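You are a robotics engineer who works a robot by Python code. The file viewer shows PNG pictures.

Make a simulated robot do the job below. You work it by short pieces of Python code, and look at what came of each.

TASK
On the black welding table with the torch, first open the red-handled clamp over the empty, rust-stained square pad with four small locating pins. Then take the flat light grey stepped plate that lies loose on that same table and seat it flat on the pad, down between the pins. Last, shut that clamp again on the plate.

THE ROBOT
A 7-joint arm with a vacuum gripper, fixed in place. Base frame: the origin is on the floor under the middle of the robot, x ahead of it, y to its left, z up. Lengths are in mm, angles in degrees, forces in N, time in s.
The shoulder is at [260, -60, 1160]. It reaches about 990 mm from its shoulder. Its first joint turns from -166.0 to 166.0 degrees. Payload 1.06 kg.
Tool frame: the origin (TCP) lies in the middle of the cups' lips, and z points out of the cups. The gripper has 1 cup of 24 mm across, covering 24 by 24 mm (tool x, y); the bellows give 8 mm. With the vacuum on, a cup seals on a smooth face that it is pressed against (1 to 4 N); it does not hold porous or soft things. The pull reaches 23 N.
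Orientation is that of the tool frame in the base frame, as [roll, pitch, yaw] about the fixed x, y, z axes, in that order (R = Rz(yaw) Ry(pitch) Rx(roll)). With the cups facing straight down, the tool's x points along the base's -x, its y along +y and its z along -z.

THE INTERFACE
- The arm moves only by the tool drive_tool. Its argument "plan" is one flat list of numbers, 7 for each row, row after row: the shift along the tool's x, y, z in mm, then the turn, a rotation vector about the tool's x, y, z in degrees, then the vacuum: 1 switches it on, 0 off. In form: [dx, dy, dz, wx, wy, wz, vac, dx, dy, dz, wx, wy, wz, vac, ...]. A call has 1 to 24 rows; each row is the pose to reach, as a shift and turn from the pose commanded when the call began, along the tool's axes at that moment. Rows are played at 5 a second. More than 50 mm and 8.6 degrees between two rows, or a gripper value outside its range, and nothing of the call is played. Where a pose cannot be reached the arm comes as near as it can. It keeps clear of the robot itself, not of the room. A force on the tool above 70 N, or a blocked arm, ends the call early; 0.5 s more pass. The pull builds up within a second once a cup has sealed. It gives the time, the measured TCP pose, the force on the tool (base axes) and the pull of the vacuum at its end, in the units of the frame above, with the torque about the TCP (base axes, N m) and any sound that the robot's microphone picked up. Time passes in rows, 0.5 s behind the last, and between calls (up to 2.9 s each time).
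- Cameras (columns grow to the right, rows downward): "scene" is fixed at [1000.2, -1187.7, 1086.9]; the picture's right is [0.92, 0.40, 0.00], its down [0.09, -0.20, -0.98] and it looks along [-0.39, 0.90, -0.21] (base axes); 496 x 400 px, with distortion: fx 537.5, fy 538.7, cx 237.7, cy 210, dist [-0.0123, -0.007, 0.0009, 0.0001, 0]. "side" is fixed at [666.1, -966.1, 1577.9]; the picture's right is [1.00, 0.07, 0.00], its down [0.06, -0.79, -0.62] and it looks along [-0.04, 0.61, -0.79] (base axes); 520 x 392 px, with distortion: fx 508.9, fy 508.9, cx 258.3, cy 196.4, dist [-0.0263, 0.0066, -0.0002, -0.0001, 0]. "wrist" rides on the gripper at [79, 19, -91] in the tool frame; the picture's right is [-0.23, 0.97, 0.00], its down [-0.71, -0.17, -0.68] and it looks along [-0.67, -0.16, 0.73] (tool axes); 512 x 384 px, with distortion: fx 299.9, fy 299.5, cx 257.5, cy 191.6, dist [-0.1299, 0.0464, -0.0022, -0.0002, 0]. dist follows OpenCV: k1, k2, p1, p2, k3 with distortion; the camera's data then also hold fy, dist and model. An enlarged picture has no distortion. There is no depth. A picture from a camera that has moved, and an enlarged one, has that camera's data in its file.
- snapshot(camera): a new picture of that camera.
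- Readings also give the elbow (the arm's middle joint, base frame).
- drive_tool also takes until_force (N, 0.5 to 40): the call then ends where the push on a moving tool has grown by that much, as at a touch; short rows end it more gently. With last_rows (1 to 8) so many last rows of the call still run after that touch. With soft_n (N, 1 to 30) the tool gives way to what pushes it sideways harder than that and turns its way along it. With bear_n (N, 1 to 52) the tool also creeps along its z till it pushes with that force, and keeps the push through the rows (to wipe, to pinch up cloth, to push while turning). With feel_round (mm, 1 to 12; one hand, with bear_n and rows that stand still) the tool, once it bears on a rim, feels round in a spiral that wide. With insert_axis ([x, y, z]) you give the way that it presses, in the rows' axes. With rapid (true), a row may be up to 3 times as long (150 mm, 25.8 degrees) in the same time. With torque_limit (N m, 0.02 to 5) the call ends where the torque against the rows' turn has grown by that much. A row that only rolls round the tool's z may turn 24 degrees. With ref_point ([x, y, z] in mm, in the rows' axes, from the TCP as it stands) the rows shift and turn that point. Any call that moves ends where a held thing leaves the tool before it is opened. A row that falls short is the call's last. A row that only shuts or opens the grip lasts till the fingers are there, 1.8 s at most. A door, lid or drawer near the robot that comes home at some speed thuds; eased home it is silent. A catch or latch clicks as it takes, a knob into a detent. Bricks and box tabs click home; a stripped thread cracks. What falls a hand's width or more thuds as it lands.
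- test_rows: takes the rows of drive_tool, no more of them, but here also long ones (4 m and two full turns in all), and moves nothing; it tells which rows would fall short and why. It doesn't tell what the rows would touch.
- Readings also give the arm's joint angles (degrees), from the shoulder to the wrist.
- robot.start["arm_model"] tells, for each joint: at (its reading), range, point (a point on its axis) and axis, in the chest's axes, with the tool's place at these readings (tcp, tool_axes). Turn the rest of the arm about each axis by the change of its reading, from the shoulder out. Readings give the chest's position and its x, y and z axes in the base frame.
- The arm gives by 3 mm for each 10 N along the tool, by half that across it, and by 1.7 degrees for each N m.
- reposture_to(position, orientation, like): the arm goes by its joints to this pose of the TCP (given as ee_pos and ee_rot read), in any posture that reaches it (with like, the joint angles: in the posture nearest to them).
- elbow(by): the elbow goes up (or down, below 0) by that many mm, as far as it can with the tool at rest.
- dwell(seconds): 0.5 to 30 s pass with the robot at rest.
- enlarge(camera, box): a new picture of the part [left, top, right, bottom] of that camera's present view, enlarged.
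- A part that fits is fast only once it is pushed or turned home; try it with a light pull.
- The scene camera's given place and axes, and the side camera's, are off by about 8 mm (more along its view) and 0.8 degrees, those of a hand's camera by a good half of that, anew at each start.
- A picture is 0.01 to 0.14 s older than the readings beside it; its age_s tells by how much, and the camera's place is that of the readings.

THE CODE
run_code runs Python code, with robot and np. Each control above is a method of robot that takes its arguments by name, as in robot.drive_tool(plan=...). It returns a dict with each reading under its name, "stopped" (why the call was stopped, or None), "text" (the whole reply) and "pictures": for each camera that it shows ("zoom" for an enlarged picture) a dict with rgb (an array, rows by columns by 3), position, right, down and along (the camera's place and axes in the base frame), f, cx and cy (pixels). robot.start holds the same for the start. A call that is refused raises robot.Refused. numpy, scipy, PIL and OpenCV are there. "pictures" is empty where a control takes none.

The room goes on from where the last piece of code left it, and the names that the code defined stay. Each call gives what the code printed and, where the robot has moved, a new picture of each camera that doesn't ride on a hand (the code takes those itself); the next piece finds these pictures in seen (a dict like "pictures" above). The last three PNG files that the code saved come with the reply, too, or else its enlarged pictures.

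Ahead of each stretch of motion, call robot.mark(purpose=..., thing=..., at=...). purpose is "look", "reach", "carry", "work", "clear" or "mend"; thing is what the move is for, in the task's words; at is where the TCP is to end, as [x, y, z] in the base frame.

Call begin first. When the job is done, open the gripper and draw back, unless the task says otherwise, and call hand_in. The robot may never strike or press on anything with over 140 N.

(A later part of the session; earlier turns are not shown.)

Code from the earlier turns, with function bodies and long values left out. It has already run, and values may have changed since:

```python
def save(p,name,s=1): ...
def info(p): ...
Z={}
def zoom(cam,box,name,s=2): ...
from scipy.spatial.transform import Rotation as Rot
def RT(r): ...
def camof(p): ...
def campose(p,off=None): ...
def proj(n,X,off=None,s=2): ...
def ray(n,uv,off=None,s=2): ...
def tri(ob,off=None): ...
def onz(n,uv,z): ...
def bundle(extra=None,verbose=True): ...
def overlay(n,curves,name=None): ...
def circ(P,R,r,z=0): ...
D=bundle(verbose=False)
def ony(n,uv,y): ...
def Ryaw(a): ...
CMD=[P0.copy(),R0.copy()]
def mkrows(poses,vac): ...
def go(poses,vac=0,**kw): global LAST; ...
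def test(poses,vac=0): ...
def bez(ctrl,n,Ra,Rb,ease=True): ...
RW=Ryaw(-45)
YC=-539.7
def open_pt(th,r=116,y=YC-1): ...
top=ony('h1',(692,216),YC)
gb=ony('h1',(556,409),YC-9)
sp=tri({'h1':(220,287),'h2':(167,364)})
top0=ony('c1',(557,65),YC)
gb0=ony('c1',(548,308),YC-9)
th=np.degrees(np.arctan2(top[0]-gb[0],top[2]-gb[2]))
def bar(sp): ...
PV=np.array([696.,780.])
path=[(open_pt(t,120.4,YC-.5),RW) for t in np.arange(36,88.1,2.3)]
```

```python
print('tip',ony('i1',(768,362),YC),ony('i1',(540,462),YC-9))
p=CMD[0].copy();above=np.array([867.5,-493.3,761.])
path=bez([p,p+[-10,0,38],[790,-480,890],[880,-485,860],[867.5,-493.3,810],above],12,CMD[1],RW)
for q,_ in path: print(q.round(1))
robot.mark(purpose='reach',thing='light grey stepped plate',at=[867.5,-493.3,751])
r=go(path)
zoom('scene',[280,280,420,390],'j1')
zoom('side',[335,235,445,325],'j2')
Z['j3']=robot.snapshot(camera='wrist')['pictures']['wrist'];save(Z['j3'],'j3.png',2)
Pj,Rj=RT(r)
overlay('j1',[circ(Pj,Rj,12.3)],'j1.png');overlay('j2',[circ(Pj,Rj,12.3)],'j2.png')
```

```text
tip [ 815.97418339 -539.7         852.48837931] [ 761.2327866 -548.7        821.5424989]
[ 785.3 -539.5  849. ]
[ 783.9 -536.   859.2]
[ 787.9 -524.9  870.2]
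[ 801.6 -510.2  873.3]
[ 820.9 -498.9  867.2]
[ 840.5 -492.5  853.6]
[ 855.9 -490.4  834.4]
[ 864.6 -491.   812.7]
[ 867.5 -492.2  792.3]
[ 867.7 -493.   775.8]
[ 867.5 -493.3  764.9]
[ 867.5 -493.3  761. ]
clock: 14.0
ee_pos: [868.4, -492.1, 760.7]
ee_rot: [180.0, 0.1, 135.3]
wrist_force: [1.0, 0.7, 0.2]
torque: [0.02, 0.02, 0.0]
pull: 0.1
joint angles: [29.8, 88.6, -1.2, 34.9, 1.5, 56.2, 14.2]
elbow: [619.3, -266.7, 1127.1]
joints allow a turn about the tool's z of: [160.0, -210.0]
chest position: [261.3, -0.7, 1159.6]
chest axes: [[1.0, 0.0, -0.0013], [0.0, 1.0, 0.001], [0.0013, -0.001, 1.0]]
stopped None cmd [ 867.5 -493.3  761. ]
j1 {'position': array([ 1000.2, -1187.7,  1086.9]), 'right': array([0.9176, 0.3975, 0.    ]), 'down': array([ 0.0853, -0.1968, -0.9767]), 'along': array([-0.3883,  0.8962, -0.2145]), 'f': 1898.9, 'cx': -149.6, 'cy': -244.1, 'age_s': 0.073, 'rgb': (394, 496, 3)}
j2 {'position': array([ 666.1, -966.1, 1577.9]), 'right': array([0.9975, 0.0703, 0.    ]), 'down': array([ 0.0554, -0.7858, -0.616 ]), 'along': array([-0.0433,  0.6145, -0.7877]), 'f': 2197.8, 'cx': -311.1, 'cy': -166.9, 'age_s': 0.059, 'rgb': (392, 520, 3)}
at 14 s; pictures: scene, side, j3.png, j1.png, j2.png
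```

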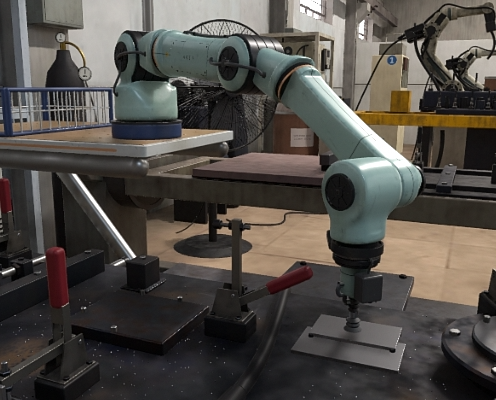

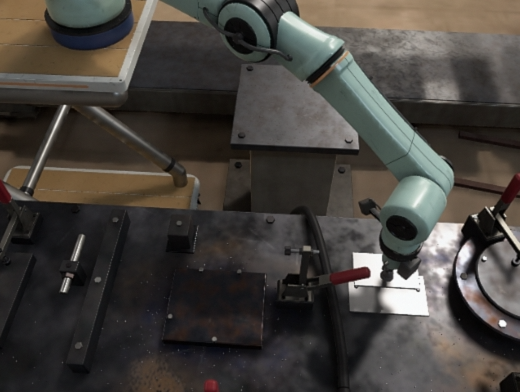

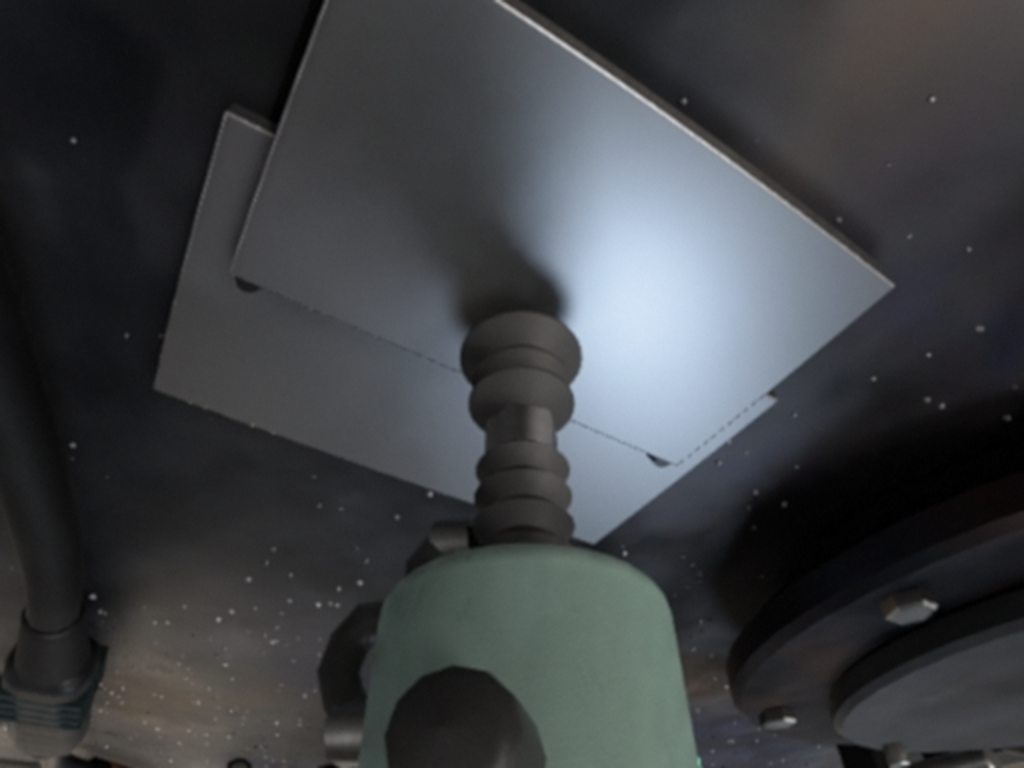

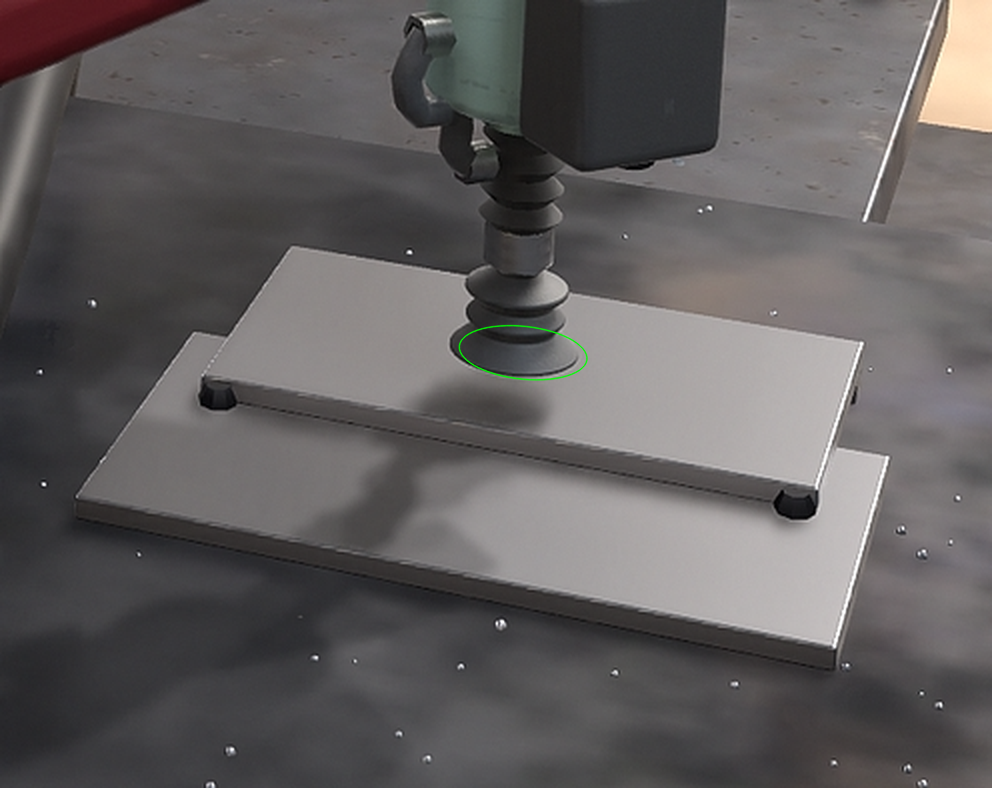

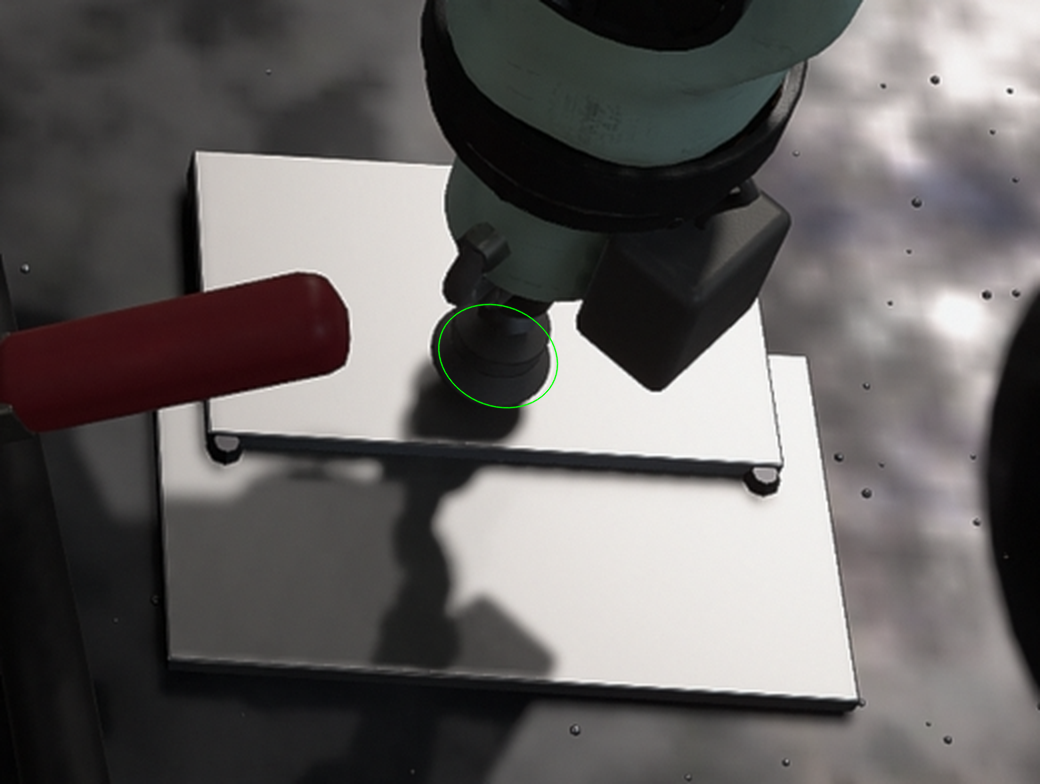

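```python
cup=tri({'j1':proj('j1',Pj)+[-9.5,-3],'j2':proj('j2',Pj)+[-7.5,-.5]});print(cup,cup-Pj)
dxy=np.array([868.1,-494.0,0])-cup*[1,1,0]
p=CMD[0]+dxy
path=[(p+[0,0,-d],RW) for d in (4,7,9,10.5,12,13.5,15,16.5)]
robot.mark(purpose='reach',thing='light grey stepped plate',at=(p+[0,0,-12]).tolist())
r=go(path,vac=1,until_force=3)
zoom('scene',[280,280,420,390],'k1')
Z['k3']=robot.snapshot(camera='wrist')['pictures']['wrist'];save(Z['k3'],'k3.png',2)
```

```text
[ 866.64755648 -492.40464035  761.16871899] [-1.75244352 -0.30464035  0.46871899]
clock: 15.4
ee_pos: [869.4, -493.6, 752.9]
ee_rot: [179.9, 0.1, 134.6]
wrist_force: [0.0, 1.3, 0.5]
torque: [-0.03, 0.02, -0.03]
pull: 23.0
joint angles: [30.0, 90.8, -0.6, 31.6, 0.8, 57.5, 14.9]
elbow: [615.5, -268.2, 1114.4]
joints allow a turn about the tool's z of: [160.0, -200.0]
chest position: [261.6, 0.1, 1161.1]
chest axes: [[1.0, 0.0, -0.0009], [0.0, 1.0, 0.0004], [0.0009, -0.0004, 1.0]]
stopped in row 4: the force on the tool changed by as much as was asked; the commanded pose now lies on the row's line, as far along as the tool got
stopped stopped in row 4: the force on the tool changed by as much as was asked; the commanded pose now lies on the row's line, as far along as the tool got cmd [ 869.4 -493.6  752.9]
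k1 {'position': array([ 1000.2, -1187.7,  1086.9]), 'right': array([0.9176, 0.3975, 0.    ]), 'down': array([ 0.0853, -0.1968, -0.9767]), 'along': array([-0.3883,  0.8962, -0.2145]), 'f': 1898.9, 'cx': -149.6, 'cy': -244.1, 'age_s': 0.039, 'rgb': (394, 496, 3)}
at 15 s; pictures: scene, side, k1.png, k3.png
```

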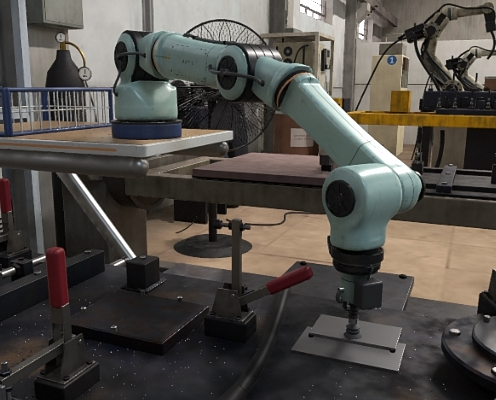

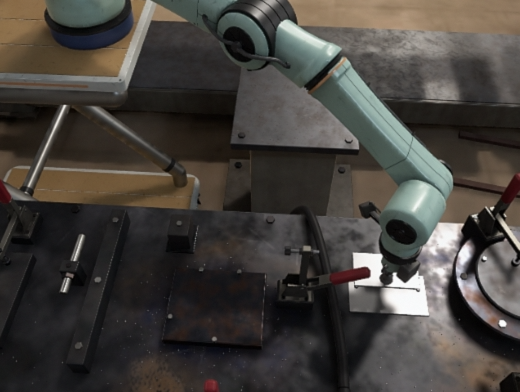

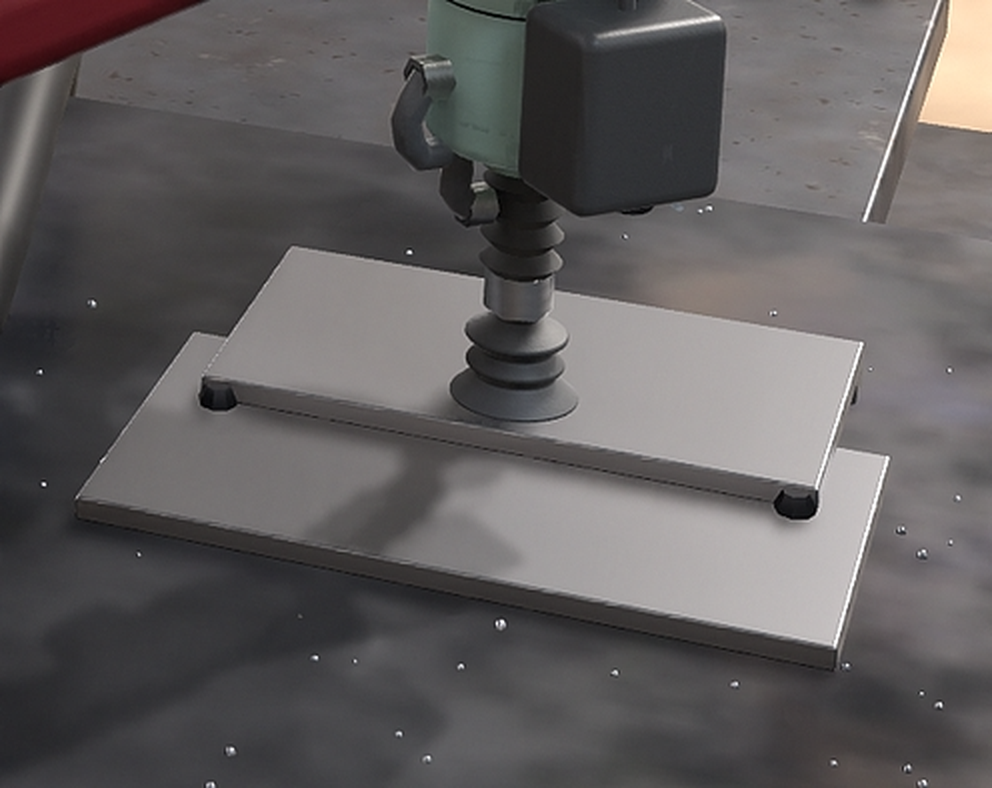

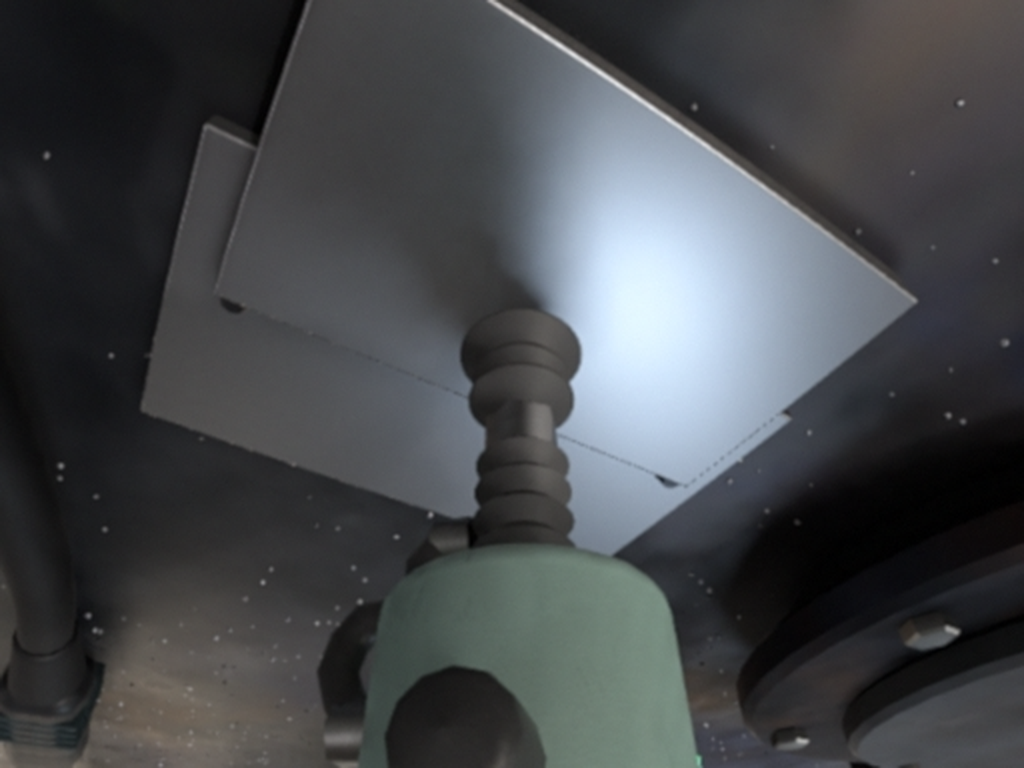

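```python
CMD[1]=RW.copy()
p=CMD[0].copy();mid=np.array([850,-440,825.])
path=bez([p,p+[0,0,40],[872,-445,800],mid],10,RW,RW)
for q,_ in path: print(q.round(1))
robot.mark(purpose='carry',thing='light grey stepped plate',at=[565,-544.5,772])
r=go(path,vac=1)
zoom('scene',[260,230,410,350],'l1')
zoom('side',[320,190,450,300],'l2')
Z['l3']=robot.snapshot(camera='wrist')['pictures']['wrist'];save(Z['l3'],'l3.png',2)
```

```text
[ 869.4 -493.5  755.6]
[ 869.4 -492.5  763. ]
[ 869.5 -488.6  773.2]
[ 869.3 -480.8  783.9]
[ 868.2 -470.   793.5]
[ 865.7 -458.7  802.1]
[ 861.5 -449.   810.2]
[ 856.2 -443.   817.6]
[ 851.8 -440.5  823. ]
[ 850. -440.  825.]
clock: 17.9
ee_pos: [851.1, -440.0, 824.0]
ee_rot: [179.9, 0.1, 134.6]
wrist_force: [0.1, 1.1, -7.6]
torque: [0.06, 0.02, -0.01]
pull: 23.1
joint angles: [25.0, 72.9, -4.8, 60.2, 6.4, 47.0, 14.6]
elbow: [626.0, -234.7, 1242.2]
joints allow a turn about the tool's z of: [170.0, -220.0]
chest position: [261.9, -0.1, 1161.0]
chest axes: [[1.0, 0.0, -0.0011], [0.0, 1.0, 0.0006], [0.0011, -0.0006, 1.0]]
stopped None cmd [ 850. -440.  825.]
l1 {'position': array([ 1000.2, -1187.7,  1086.9]), 'right': array([0.9176, 0.3975, 0.    ]), 'down': array([ 0.0853, -0.1968, -0.9767]), 'along': array([-0.3883,  0.8962, -0.2145]), 'f': 1767.2, 'cx': -72.4, 'cy': -65.8, 'age_s': 0.074, 'rgb': (394, 496, 3)}
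l2 {'position': array([ 666.1, -966.1, 1577.9]), 'right': array([0.9975, 0.0703, 0.    ]), 'down': array([ 0.0554, -0.7858, -0.616 ]), 'along': array([-0.0433,  0.6145, -0.7877]), 'f': 1803.2, 'cx': -190.8, 'cy': 22.5, 'age_s': 0.06, 'rgb': (392, 520, 3)}
at 18 s; pictures: scene, side, l1.png, l2.png, l3.png
```

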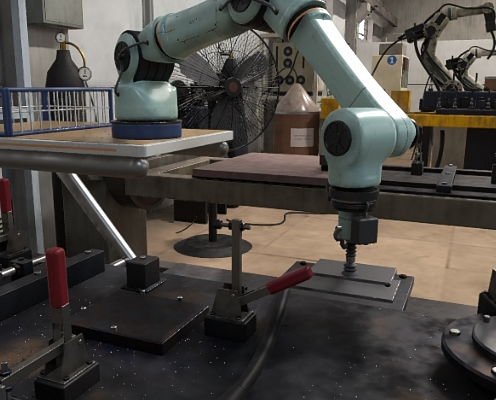

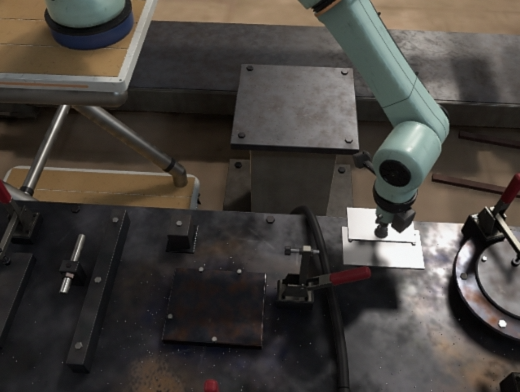

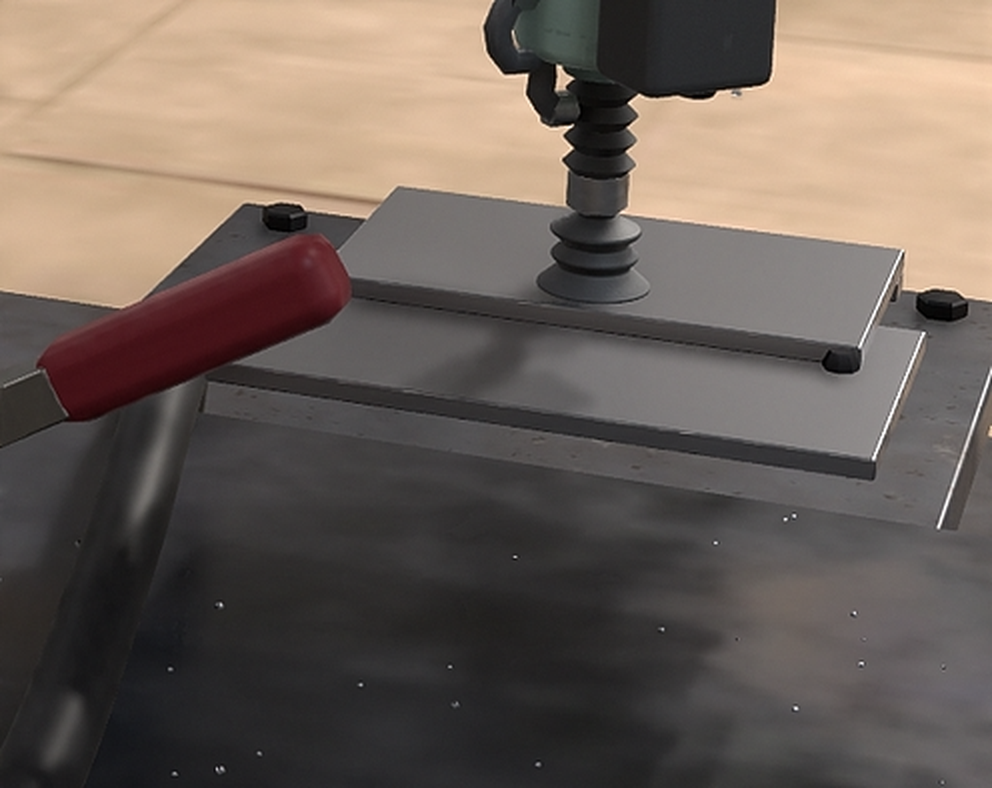

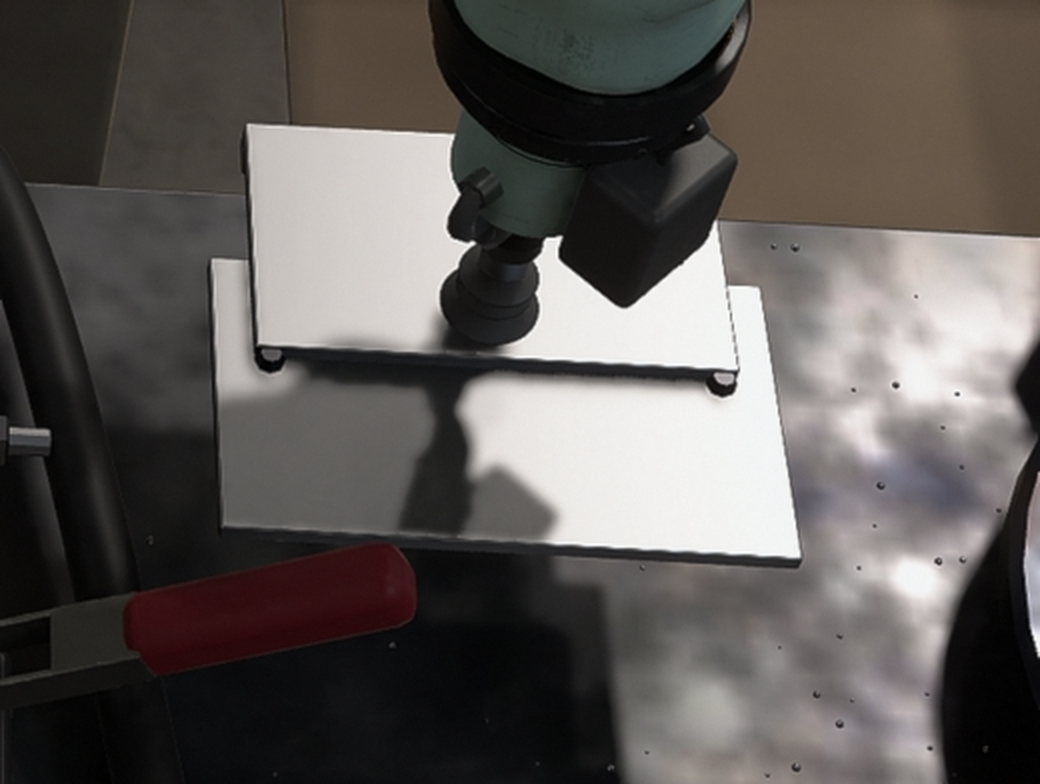

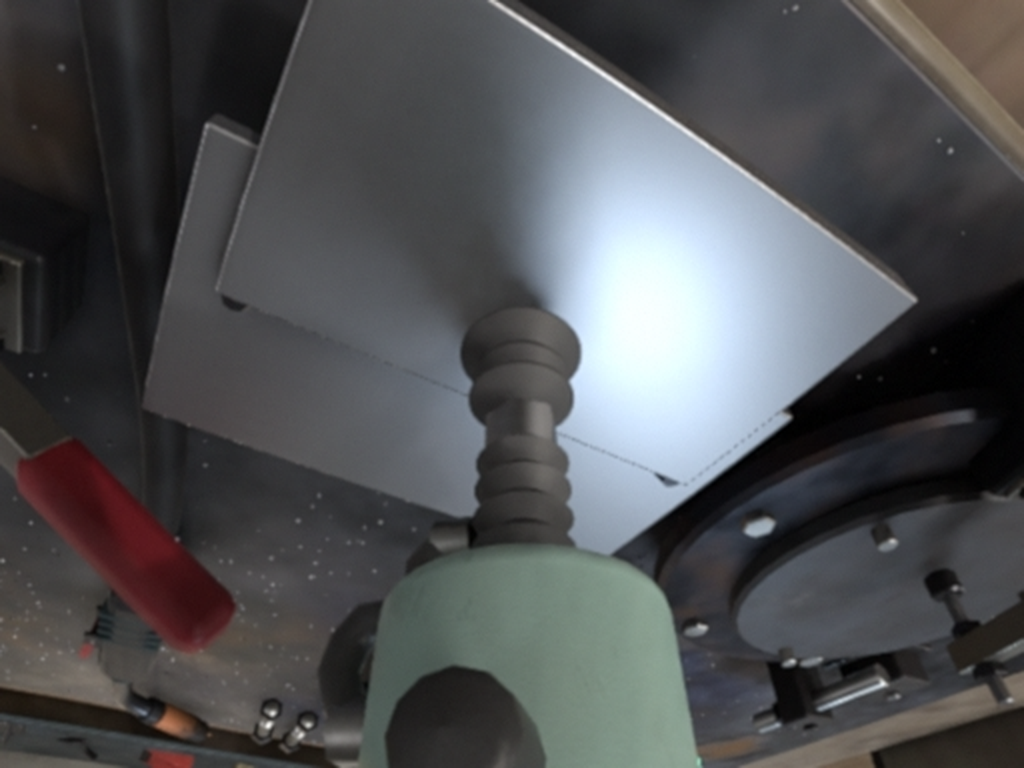

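```python
p=CMD[0].copy();hov=np.array([564.0,-564.4,787.])
path=bez([p,[700,-430,838],[580,-415,845],[560,-500,845],[564,-568,835],hov],22,RW,RW)
obst={'base':([668,-563,740],[733,-516,780]),'cheek':([677,-554,740],[726,-525,815]),'bar':([704,-547,800],[718,-533,911]),'handle':([715,-551,790],[825,-528,862]),'block':([450,-455,740],[510,-395,798]),'pins':([480,-640,740],[648,-500,770])}
def clear(path,lo,hi):
    out={}
    for k,(a_,b_) in obst.items():
        out[k]=round(min(np.linalg.norm(np.maximum(0,np.maximum(np.array(a_)-(q+hi),(q+lo)-np.array(b_)))) for q,_ in path),1)
    return out
c=clear(path,np.array([-70,-66,-12]),np.array([70,55,0]));print(c)
assert min(v for k,v in c.items() if k!='pins')>15
robot.mark(purpose='carry',thing='light grey stepped plate',at=[564,-564.4,772])
r=go(path,vac=1)
zoom('scene',[65,265,215,365],'m1')
zoom('side',[158,255,272,352],'m2')
Z['m3']=robot.snapshot(camera='wrist')['pictures']['wrist'];save(Z['m3'],'m3.png',2)
```

```text
{'base': np.float64(34.0), 'cheek': np.float64(13.3), 'bar': np.float64(16.5), 'handle': np.float64(16.7), 'block': np.float64(24.0), 'pins': np.float64(5.0)}
Traceback (most recent call last):
  File "code16", line 11, in <module>
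    assert min(v for k,v in c.items() if k!='pins')>15
           ^^^^^^^^^^^^^^^^^^^^^^^^^^^^^^^^^^^^^^^^^^^
AssertionError
at 18 s; pictures: none, as the robot has not moved
```

```python
path=bez([p,[700,-425,845],[575,-402,848],[556,-495,848],[564,-568,835],hov],22,RW,RW)
c=clear(path,np.array([-70,-66,-12]),np.array([70,55,0]));print(c)
assert min(v for k,v in c.items() if k!='pins')>15
robot.mark(purpose='carry',thing='light grey stepped plate',at=[564,-564.4,772])
r=go(path,vac=1)
zoom('scene',[65,265,215,365],'m1')
zoom('side',[158,255,272,352],'m2')
Z['m3']=robot.snapshot(camera='wrist')['pictures']['wrist'];save(Z['m3'],'m3.png',2)
```

```text
{'base': np.float64(34.0), 'cheek': np.float64(16.7), 'bar': np.float64(23.2), 'handle': np.float64(22.2), 'block': np.float64(24.4), 'pins': np.float64(5.0)}
clock: 22.6
ee_pos: [563.5, -564.0, 786.4]
ee_rot: [179.9, 0.4, 134.6]
wrist_force: [-0.2, 0.7, -8.8]
torque: [0.02, -0.01, 0.0]
pull: 22.9
joint angles: [50.3, 65.3, -3.1, 88.8, 6.8, 25.7, -12.4]
elbow: [507.5, -363.2, 1299.5]
joints allow a turn about the tool's z of: [220.0, -220.0]
chest position: [261.2, -2.4, 1158.4]
chest axes: [[1.0, -0.0001, -0.001], [0.0001, 1.0, 0.0009], [0.001, -0.0009, 1.0]]
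stopped None cmd [ 564.  -564.4  787. ]
m1 {'position': array([ 1000.2, -1187.7,  1086.9]), 'right': array([0.9176, 0.3975, 0.    ]), 'down': array([ 0.0853, -0.1968, -0.9767]), 'along': array([-0.3883,  0.8962, -0.2145]), 'f': 1772.9, 'cx': 570.8, 'cy': -148.9, 'age_s': 0.045, 'rgb': (394, 496, 3)}
m2 {'position': array([ 666.1, -966.1, 1577.9]), 'right': array([0.9975, 0.0703, 0.    ]), 'down': array([ 0.0554, -0.7858, -0.616 ]), 'along': array([-0.0433,  0.6145, -0.7877]), 'f': 2042.7, 'cx': 434.3, 'cy': -235.4, 'age_s': 0.097, 'rgb': (392, 520, 3)}
at 23 s; pictures: scene, side, m1.png, m2.png, m3.png
```

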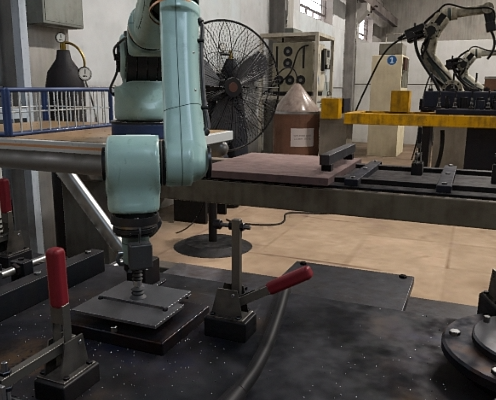

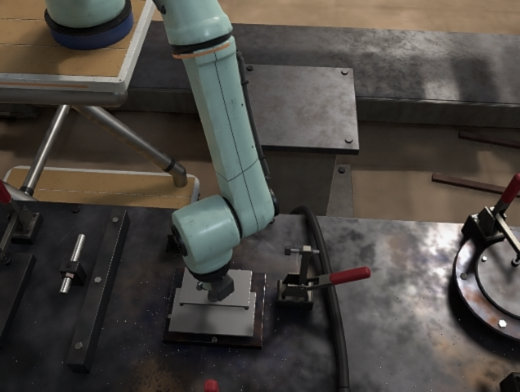

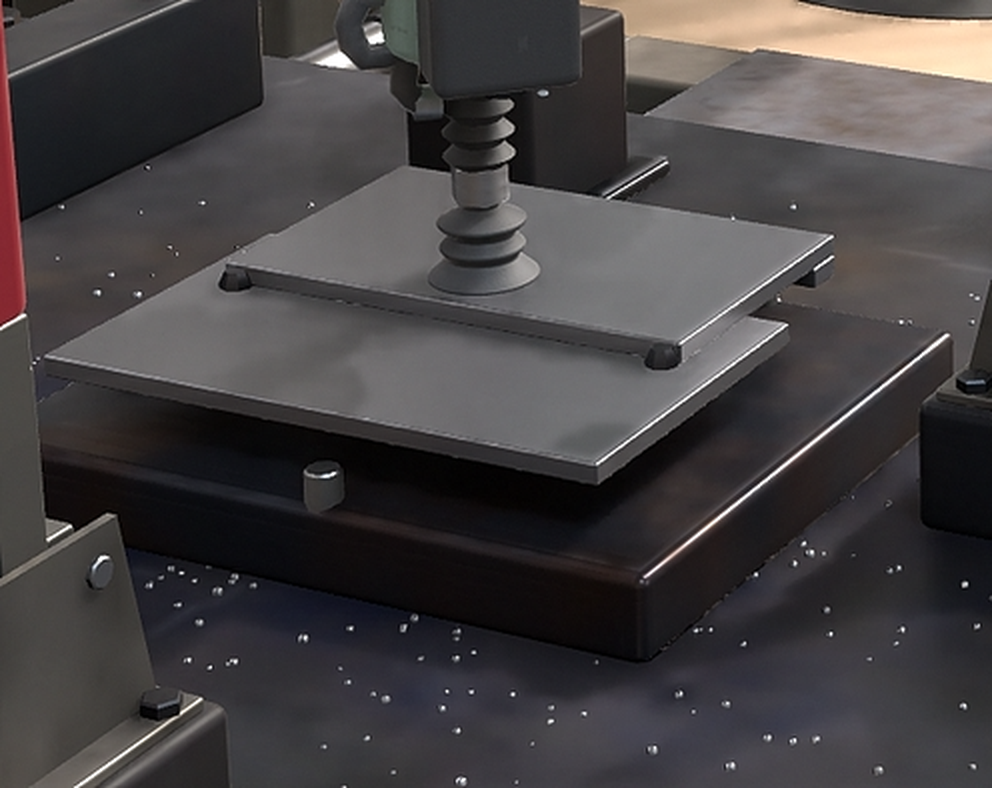

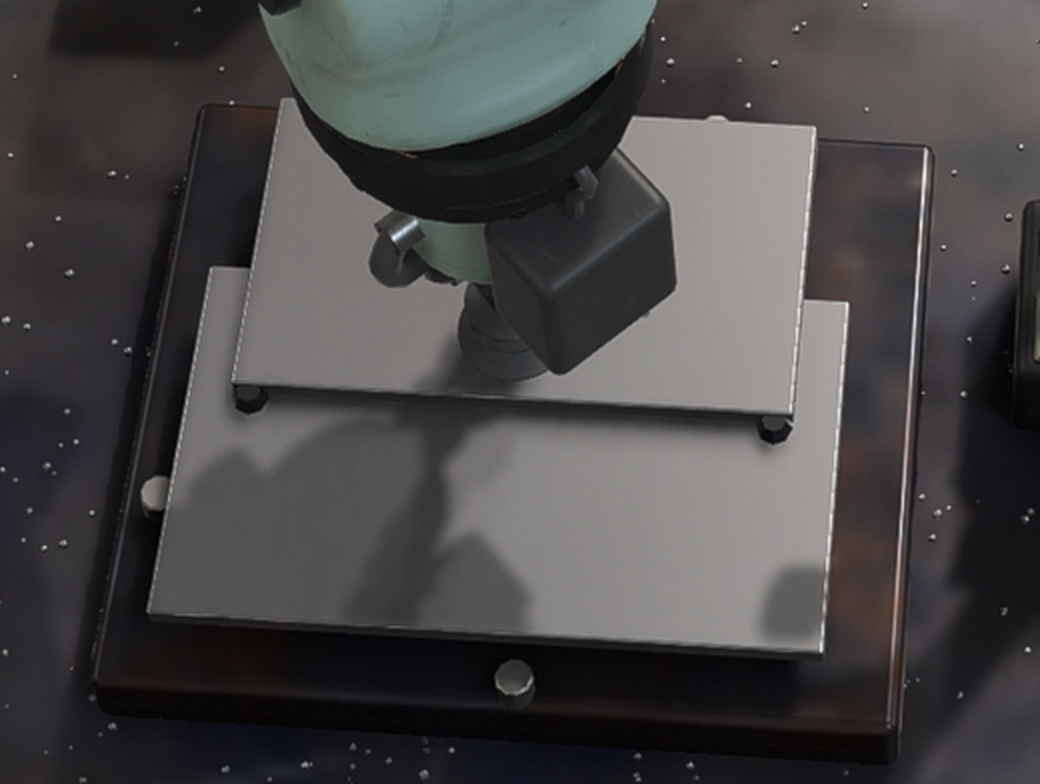

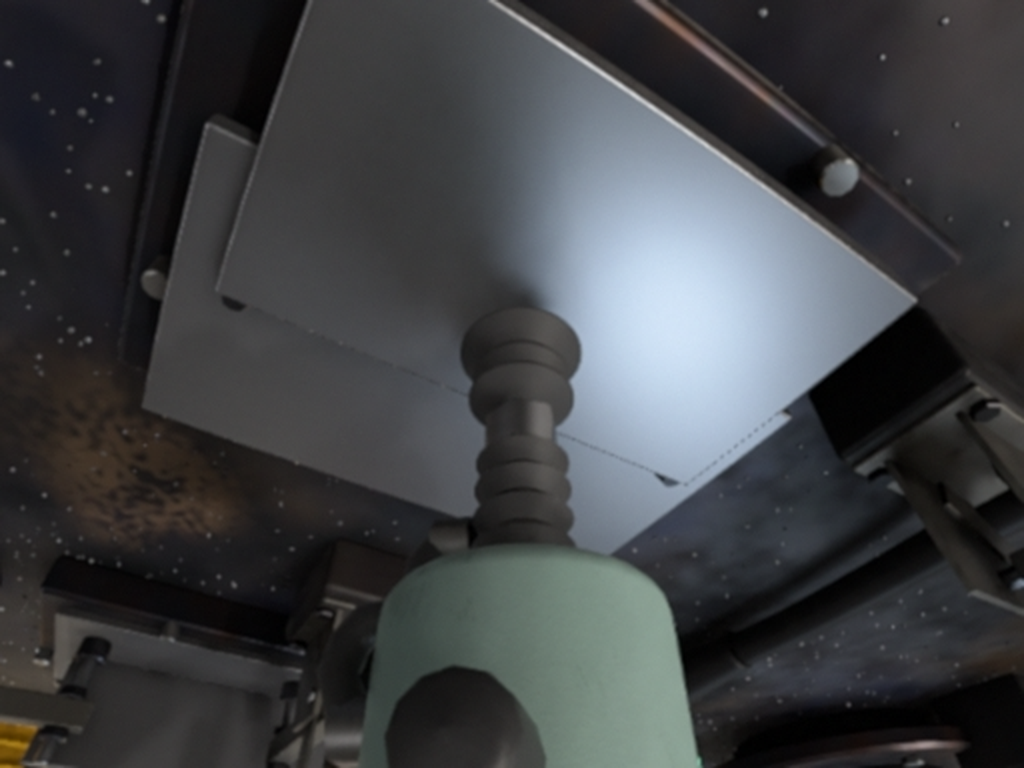

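```python
M={'Lnl':{'m1':(46,355),'m2':(148,612)},'Lnr':{'m1':(598,465),'m2':(824,652)},'Lfr':{'m1':(788,323),'m2':(849,303)},'Lfl':{'m1':(270,234),'m2':(210,266)},
'Unl':{'m1':(226,263),'m2':(233,381)},'Unr':{'m1':(680,343),'m2':(793,414)},'Ufr':{'m1':(833,235),'m2':(816,126)},'Ufl':{'m1':(405,166),'m2':(281,98)}}
def platefit(M):
    T={k:tri(v) for k,v in M.items()}
    for k in T: print(k,T[k].round(1),[np.round(proj(n,T[k])-uv,1).tolist() for n,uv in M[k].items()])
    A=np.array([D[k] for k in T]);B=np.array(list(T.values()))
    Rr,_=Rot.align_vectors(B-B.mean(0),A-A.mean(0))
    c0=np.mean([D[k] for k in('Lnl','Lnr','Ufl','Ufr')],0);c0[2]=D['Ufl'][2]
    c=Rr.apply(c0-A.mean(0))+B.mean(0)
    print('centre',c.round(2),'rot',Rr.as_rotvec(degrees=True).round(2));return c,Rr
c,Rr=platefit(M)
print('plate yaw at start',[np.degrees(np.arctan2(*(D[b_]-D[a_])[1::-1])).round(2) for a_,b_ in(('Lnl','Lnr'),('Lfl','Lfr'),('Unl','Unr'),('Ufl','Ufr'),('pinA','pinB'))])
print('pad edge',onz('d2',(195,68),761.5),onz('d2',(945,110),761.5))
goal=np.array([(D['pinA'][0]+D['pinB'][0])/2,((D['pinA'][1]+D['pinB'][1])/2+D['pinD'][1])/2]);print('goal',goal,'pinC gap at goal',goal[0]-70-D['pinC'][0]-4)
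print('pin dia',np.linalg.norm(onz('d2',(494,672),769)-onz('d2',(535,674),769)))
# wrist check
for k,uv,z in(('pinB',(840,177),769.4),('pinC',(152,284),769.4),('Ufr',(916,300),c[2]),('Uf',(491,0),c[2]),('Lnl',(143,406),c[2]-5),('Lfl',(207,124),c[2]-5)): print(k,onz('m3',uv,z).round(1))
```

```text
Lnl [ 494.1 -630.9  779.9] [[-1.2, 0.3], [0.9, -0.8]]
Lnr [ 633.2 -630.4  780.1] [[-0.2, 0.1], [0.1, -0.1]]
Lfr [ 632.6 -551.6  780.4] [[-0.2, 0.1], [0.2, -0.1]]
Lfl [ 493.2 -551.4  779.3] [[-0.1, 0.0], [0.1, -0.1]]
Unl [ 503.7 -580.8  784.4] [[0.5, -0.1], [-0.4, 0.3]]
Unr [ 622.9 -580.9  785.4] [[0.3, -0.1], [-0.2, 0.2]]
Ufr [ 622.4 -511.4  785.2] [[0.3, -0.1], [-0.3, 0.2]]
Ufl [ 503.3 -511.5  784.3] [[-1.2, 0.3], [1.1, -0.8]]
centre [ 563.17 -571.06  784.92] rot [-0.16 -0.35  0.05]
plate yaw at start [np.float64(0.07), np.float64(0.13), np.float64(0.08), np.float64(0.11), np.float64(-0.07)]
pad edge [ 482.80911368 -501.43978096  761.5       ] [ 645.73279183 -500.94228699  761.5       ]
goal [ 564.3236204  -569.99967172] pinC gap at goal 1.0527446857169593
pin dia 8.045408688207326
pinB [ 597.4 -505.2  769.4]
pinC [ 488.4 -599.7  769.4]
Ufr [ 620.1 -512.   784.9]
Uf [ 525.1 -512.5  784.9]
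Lnl [ 494.7 -628.3  779.9]
Lfl [ 494.4 -551.7  779.9]
at 23 s; pictures: none, as the robot has not moved
```

```python
p=CMD[0]+[1.3,1.1,0]
RS=Rot.from_rotvec([.15,.33,-.05],degrees=True).as_matrix()@RW
path=[(p+[0,0,-d],RS) for d in (1.5,3,5,7.5,10,12,13.5,15,16.5,18,19.5)]
robot.mark(purpose='carry',thing='light grey stepped plate: seat it between the pins',at=(p+[0,0,-16]).tolist())
r=go(path,vac=1,until_force=8)
zoom('scene',[65,265,215,365],'n1')
zoom('side',[158,255,272,352],'n2')
Z['n3']=robot.snapshot(camera='wrist')['pictures']['wrist'];save(Z['n3'],'n3.png',2)
```

```text
clock: 25.1
ee_pos: [565.4, -563.0, 773.5]
ee_rot: [-179.8, 0.1, 134.6]
wrist_force: [-0.2, 0.2, -7.5]
torque: [0.02, -0.05, 0.07]
pull: 22.8
joint angles: [49.9, 66.9, -3.3, 87.8, 6.7, 25.4, -11.9]
elbow: [512.3, -365.1, 1283.2]
joints allow a turn about the tool's z of: [220.0, -220.0]
chest position: [261.2, -2.3, 1158.5]
chest axes: [[1.0, 0.0, -0.001], [0.0, 1.0, 0.0009], [0.001, -0.0009, 1.0]]
stopped in row 10: the force on the tool changed by as much as was asked; the commanded pose now lies on the row's line, as far along as the tool got
stopped stopped in row 10: the force on the tool changed by as much as was asked; the commanded pose now lies on the row's line, as far along as the tool got cmd [ 565.4 -563.   773.5]
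n1 {'position': array([ 1000.2, -1187.7,  1086.9]), 'right': array([0.9176, 0.3975, 0.    ]), 'down': array([ 0.0853, -0.1968, -0.9767]), 'along': array([-0.3883,  0.8962, -0.2145]), 'f': 1772.9, 'cx': 570.8, 'cy': -148.9, 'age_s': 0.053, 'rgb': (394, 496, 3)}
n2 {'position': array([ 666.1, -966.1, 1577.9]), 'right': array([0.9975, 0.0703, 0.    ]), 'down': array([ 0.0554, -0.7858, -0.616 ]), 'along': array([-0.0433,  0.6145, -0.7877]), 'f': 2042.7, 'cx': 434.3, 'cy': -235.4, 'age_s': 0.039, 'rgb': (392, 520, 3)}
at 25 s; pictures: scene, side, n1.png, n2.png, n3.png
```

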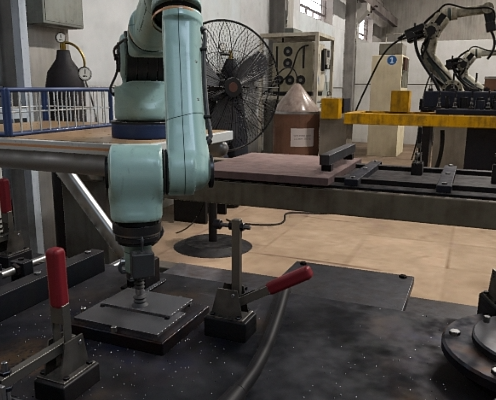

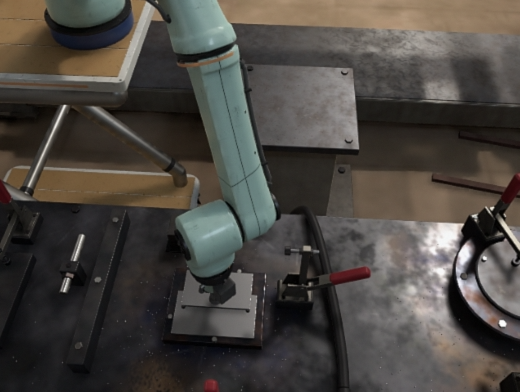

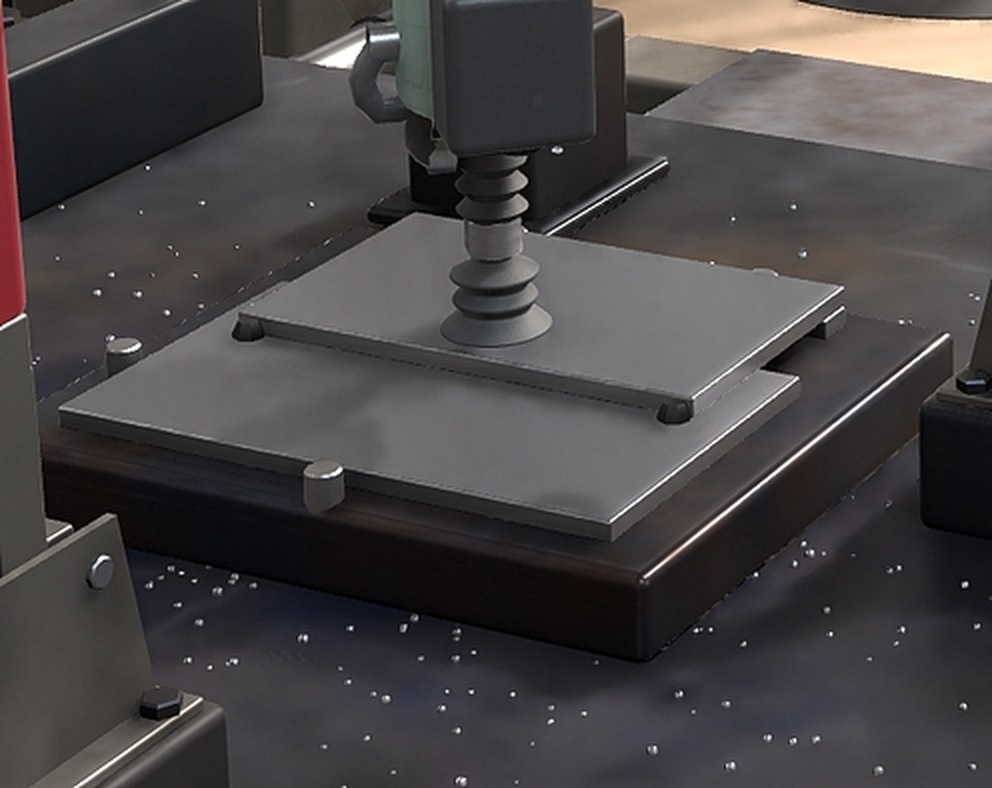

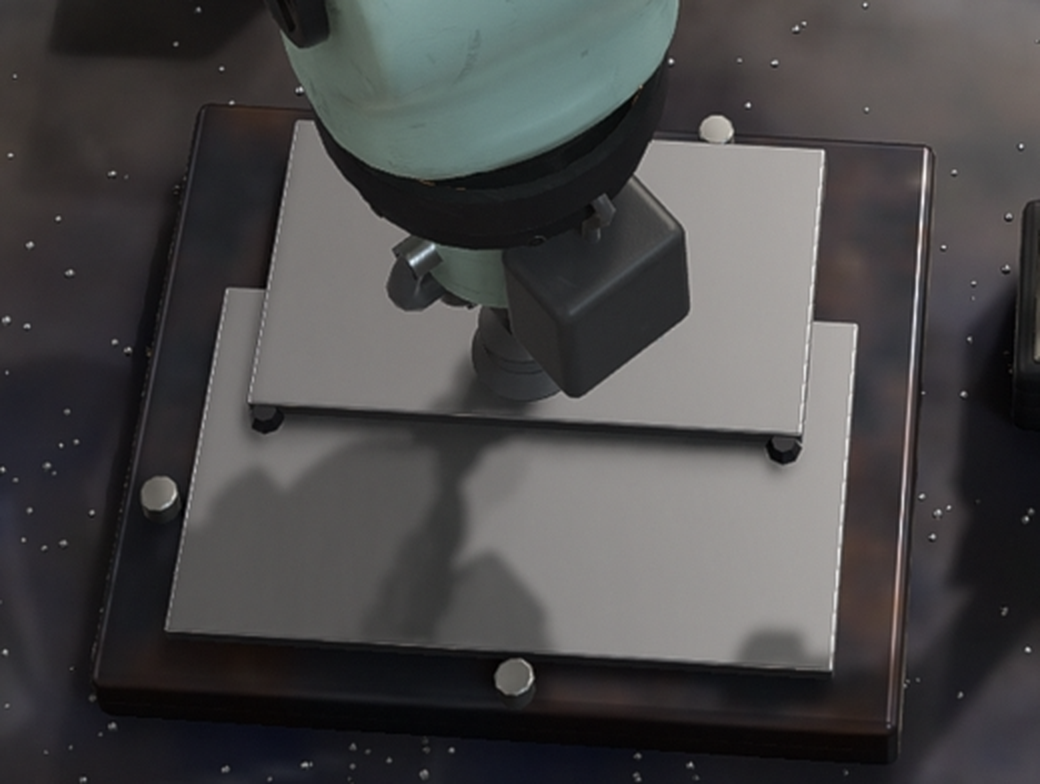

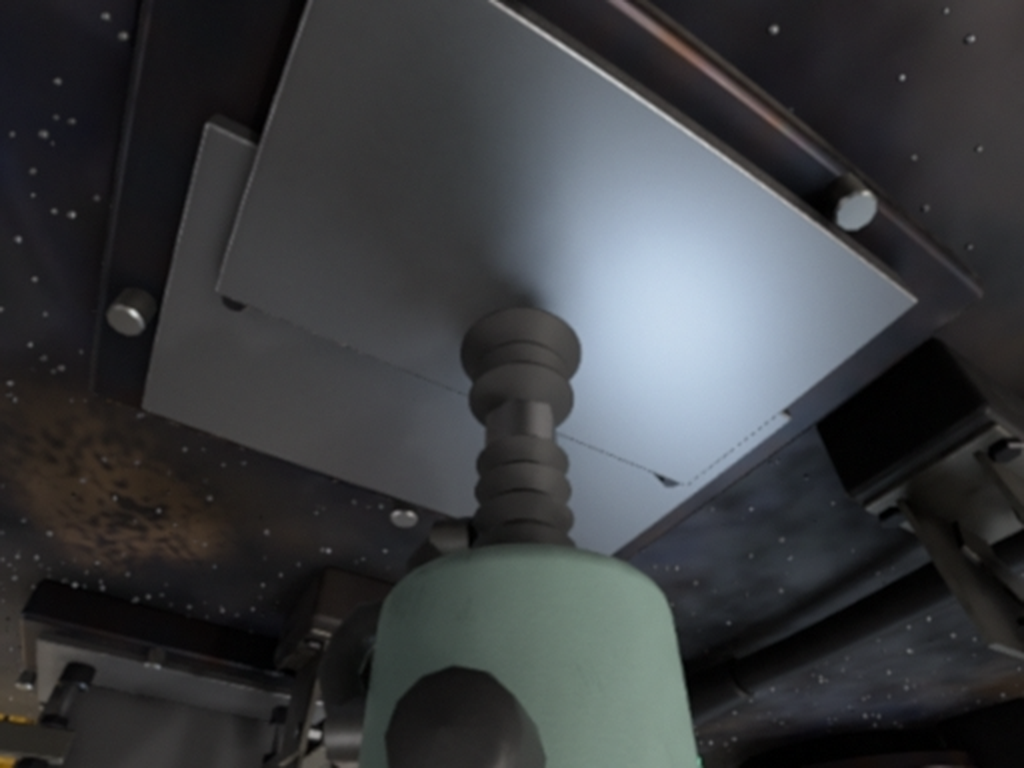

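```python
N={'Lnl':{'n1':(59,408),'n2':(166,630)},'Lnr':{'n1':(611,522),'n2':(833,669)},'Lfr':{'n1':(800,377),'n2':(857,324)},'Lfl':{'n1':(282,283),'n2':(226,289)},
'Unl':{'n1':(239,314),'n2':(250,403)},'Unr':{'n1':(693,399),'n2':(802,433)},'Ufr':{'n1':(843,287),'n2':(825,150)},'Ufl':{'n1':(416,213),'n2':(296,121)}}
c,Rr=platefit(N)
```

```text
Lnl [ 495.7 -629.5  767.4] [[-0.2, 0.0], [0.1, -0.1]]
Lnr [ 634.7 -628.6  767.3] [[0.1, -0.0], [-0.1, 0.1]]
Lfr [ 634.2 -549.6  767.1] [[-0.5, 0.2], [0.4, -0.3]]
Lfl [ 495.  -550.3  766.9] [[-0.3, 0.1], [0.2, -0.2]]
Unl [ 505.6 -579.6  772. ] [[0.5, -0.1], [-0.4, 0.3]]
Unr [ 624.4 -578.6  771.9] [[0.4, -0.1], [-0.3, 0.2]]
Ufr [ 624.  -510.   772.1] [[0.6, -0.2], [-0.6, 0.4]]
Ufl [ 505.  -510.1  771.9] [[-0.9, 0.3], [0.9, -0.6]]
centre [ 564.84 -569.49  772.11] rot [-0.18 -0.04  0.22]
at 25 s; pictures: none, as the robot has not moved
```

```python
CMD[1]=RS.copy()
p=CMD[0]+[-.2,-.3,-2.6]
robot.mark(purpose='carry',thing='light grey stepped plate: set it down on the pad',at=p.tolist())
r=go([(p,RS)],vac=1)
assert r['wrist_force'][2]>-4
robot.mark(purpose='clear',thing='light grey stepped plate: let go',at=p.tolist())
r=go([(p,RS)],vac=0)
assert r['pull']<2
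behind=np.array([852,YC+.3,773.])
p=CMD[0].copy()
path=bez([p,p+[0,0,130],[600,-550,985],[830,-540,1010],[866,YC,920],[853,YC,850],behind],19,RS,RW)
c=clear(path,np.array([-13,-13,0]),np.array([13,13,55]));print(c)
c2=clear(path,np.array([-21,-40,54]),np.array([42,21,100]));print(c2)
assert c['bar']>15 and c['handle']>10 and c2['handle']>4 and c2['bar']>15
robot.mark(purpose='reach',thing='red handle of the clamp',at=behind.tolist())
r=go(path,vac=0)
zoom('scene',[240,215,380,365],'q1')
zoom('side',[158,255,272,352],'q2')
Z['q3']=robot.snapshot(camera='wrist')['pictures']['wrist'];save(Z['q3'],'q3.png',2)
```

```text
clock: 25.5
ee_pos: [565.8, -563.7, 771.8]
ee_rot: [-179.8, 0.1, 134.6]
wrist_force: [0.6, 3.2, -0.8]
torque: [0.02, -0.01, -0.02]
pull: 23.0
joint angles: [49.9, 67.0, -3.3, 87.6, 6.6, 25.5, -11.9]
elbow: [514.8, -364.3, 1286.1]
joints allow a turn about the tool's z of: [220.0, -220.0]
chest position: [261.1, -2.0, 1158.5]
chest axes: [[1.0, 0.0, -0.0008], [0.0, 1.0, 0.0006], [0.0008, -0.0006, 1.0]]
stopped None cmd [ 565.2 -563.3  770.9]
clock: 26.9
ee_pos: [565.5, -563.6, 770.5]
ee_rot: [-179.8, 0.0, 134.6]
wrist_force: [0.2, -1.3, 1.9]
mean force: [0.0, 0.72, 1.61]
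torque: [0.01, -0.01, 0.0]
pull: 0.1
joint angles: [49.9, 67.3, -3.2, 87.5, 6.6, 25.3, -11.9]
elbow: [515.1, -366.0, 1283.0]
joints allow a turn about the tool's z of: [220.0, -220.0]
chest position: [261.3, -2.8, 1158.4]
chest axes: [[1.0, 0.0, -0.0011], [0.0, 1.0, 0.0012], [0.0011, -0.0012, 1.0]]
stopped None cmd [ 565.2 -563.3  770.9]
{'base': np.float64(89.8), 'cheek': np.float64(95.0), 'bar': np.float64(39.3), 'handle': np.float64(11.5), 'block': np.float64(104.2), 'pins': np.float64(5.2)}
{'base': np.float64(78.2), 'cheek': np.float64(71.2), 'bar': np.float64(72.7), 'handle': np.float64(6.0), 'block': np.float64(98.8), 'pins': np.float64(59.2)}
clock: 31.4
ee_pos: [852.0, -540.0, 773.7]
ee_rot: [180.0, 0.4, 134.7]
wrist_force: [0.0, -1.6, 0.2]
torque: [0.03, -0.04, -0.02]
pull: 0.1
joint angles: [34.6, 92.1, 3.1, 25.0, -3.6, 62.5, 12.3]
elbow: [603.2, -292.9, 1104.9]
joints allow a turn about the tool's z of: [160.0, -200.0]
chest position: [261.6, -2.6, 1158.3]
chest axes: [[1.0, 0.0, -0.0013], [0.0, 1.0, 0.0011], [0.0013, -0.0011, 1.0]]
stopped None cmd [ 852.  -539.4  773. ]
q1 {'position': array([ 1000.2, -1187.7,  1086.9]), 'right': array([0.9176, 0.3975, 0.    ]), 'down': array([ 0.0853, -0.1968, -0.9767]), 'along': array([-0.3883,  0.8962, -0.2145]), 'f': 1414.0, 'cx': 57.4, 'cy': -13.1, 'age_s': 0.085, 'rgb': (394, 496, 3)}
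q2 {'position': array([ 666.1, -966.1, 1577.9]), 'right': array([0.9975, 0.0703, 0.    ]), 'down': array([ 0.0554, -0.7858, -0.616 ]), 'along': array([-0.0433,  0.6145, -0.7877]), 'f': 2042.7, 'cx': 434.3, 'cy': -235.4, 'age_s': 0.071, 'rgb': (392, 520, 3)}
at 31 s; pictures: scene, side, q1.png, q2.png, q3.png
```

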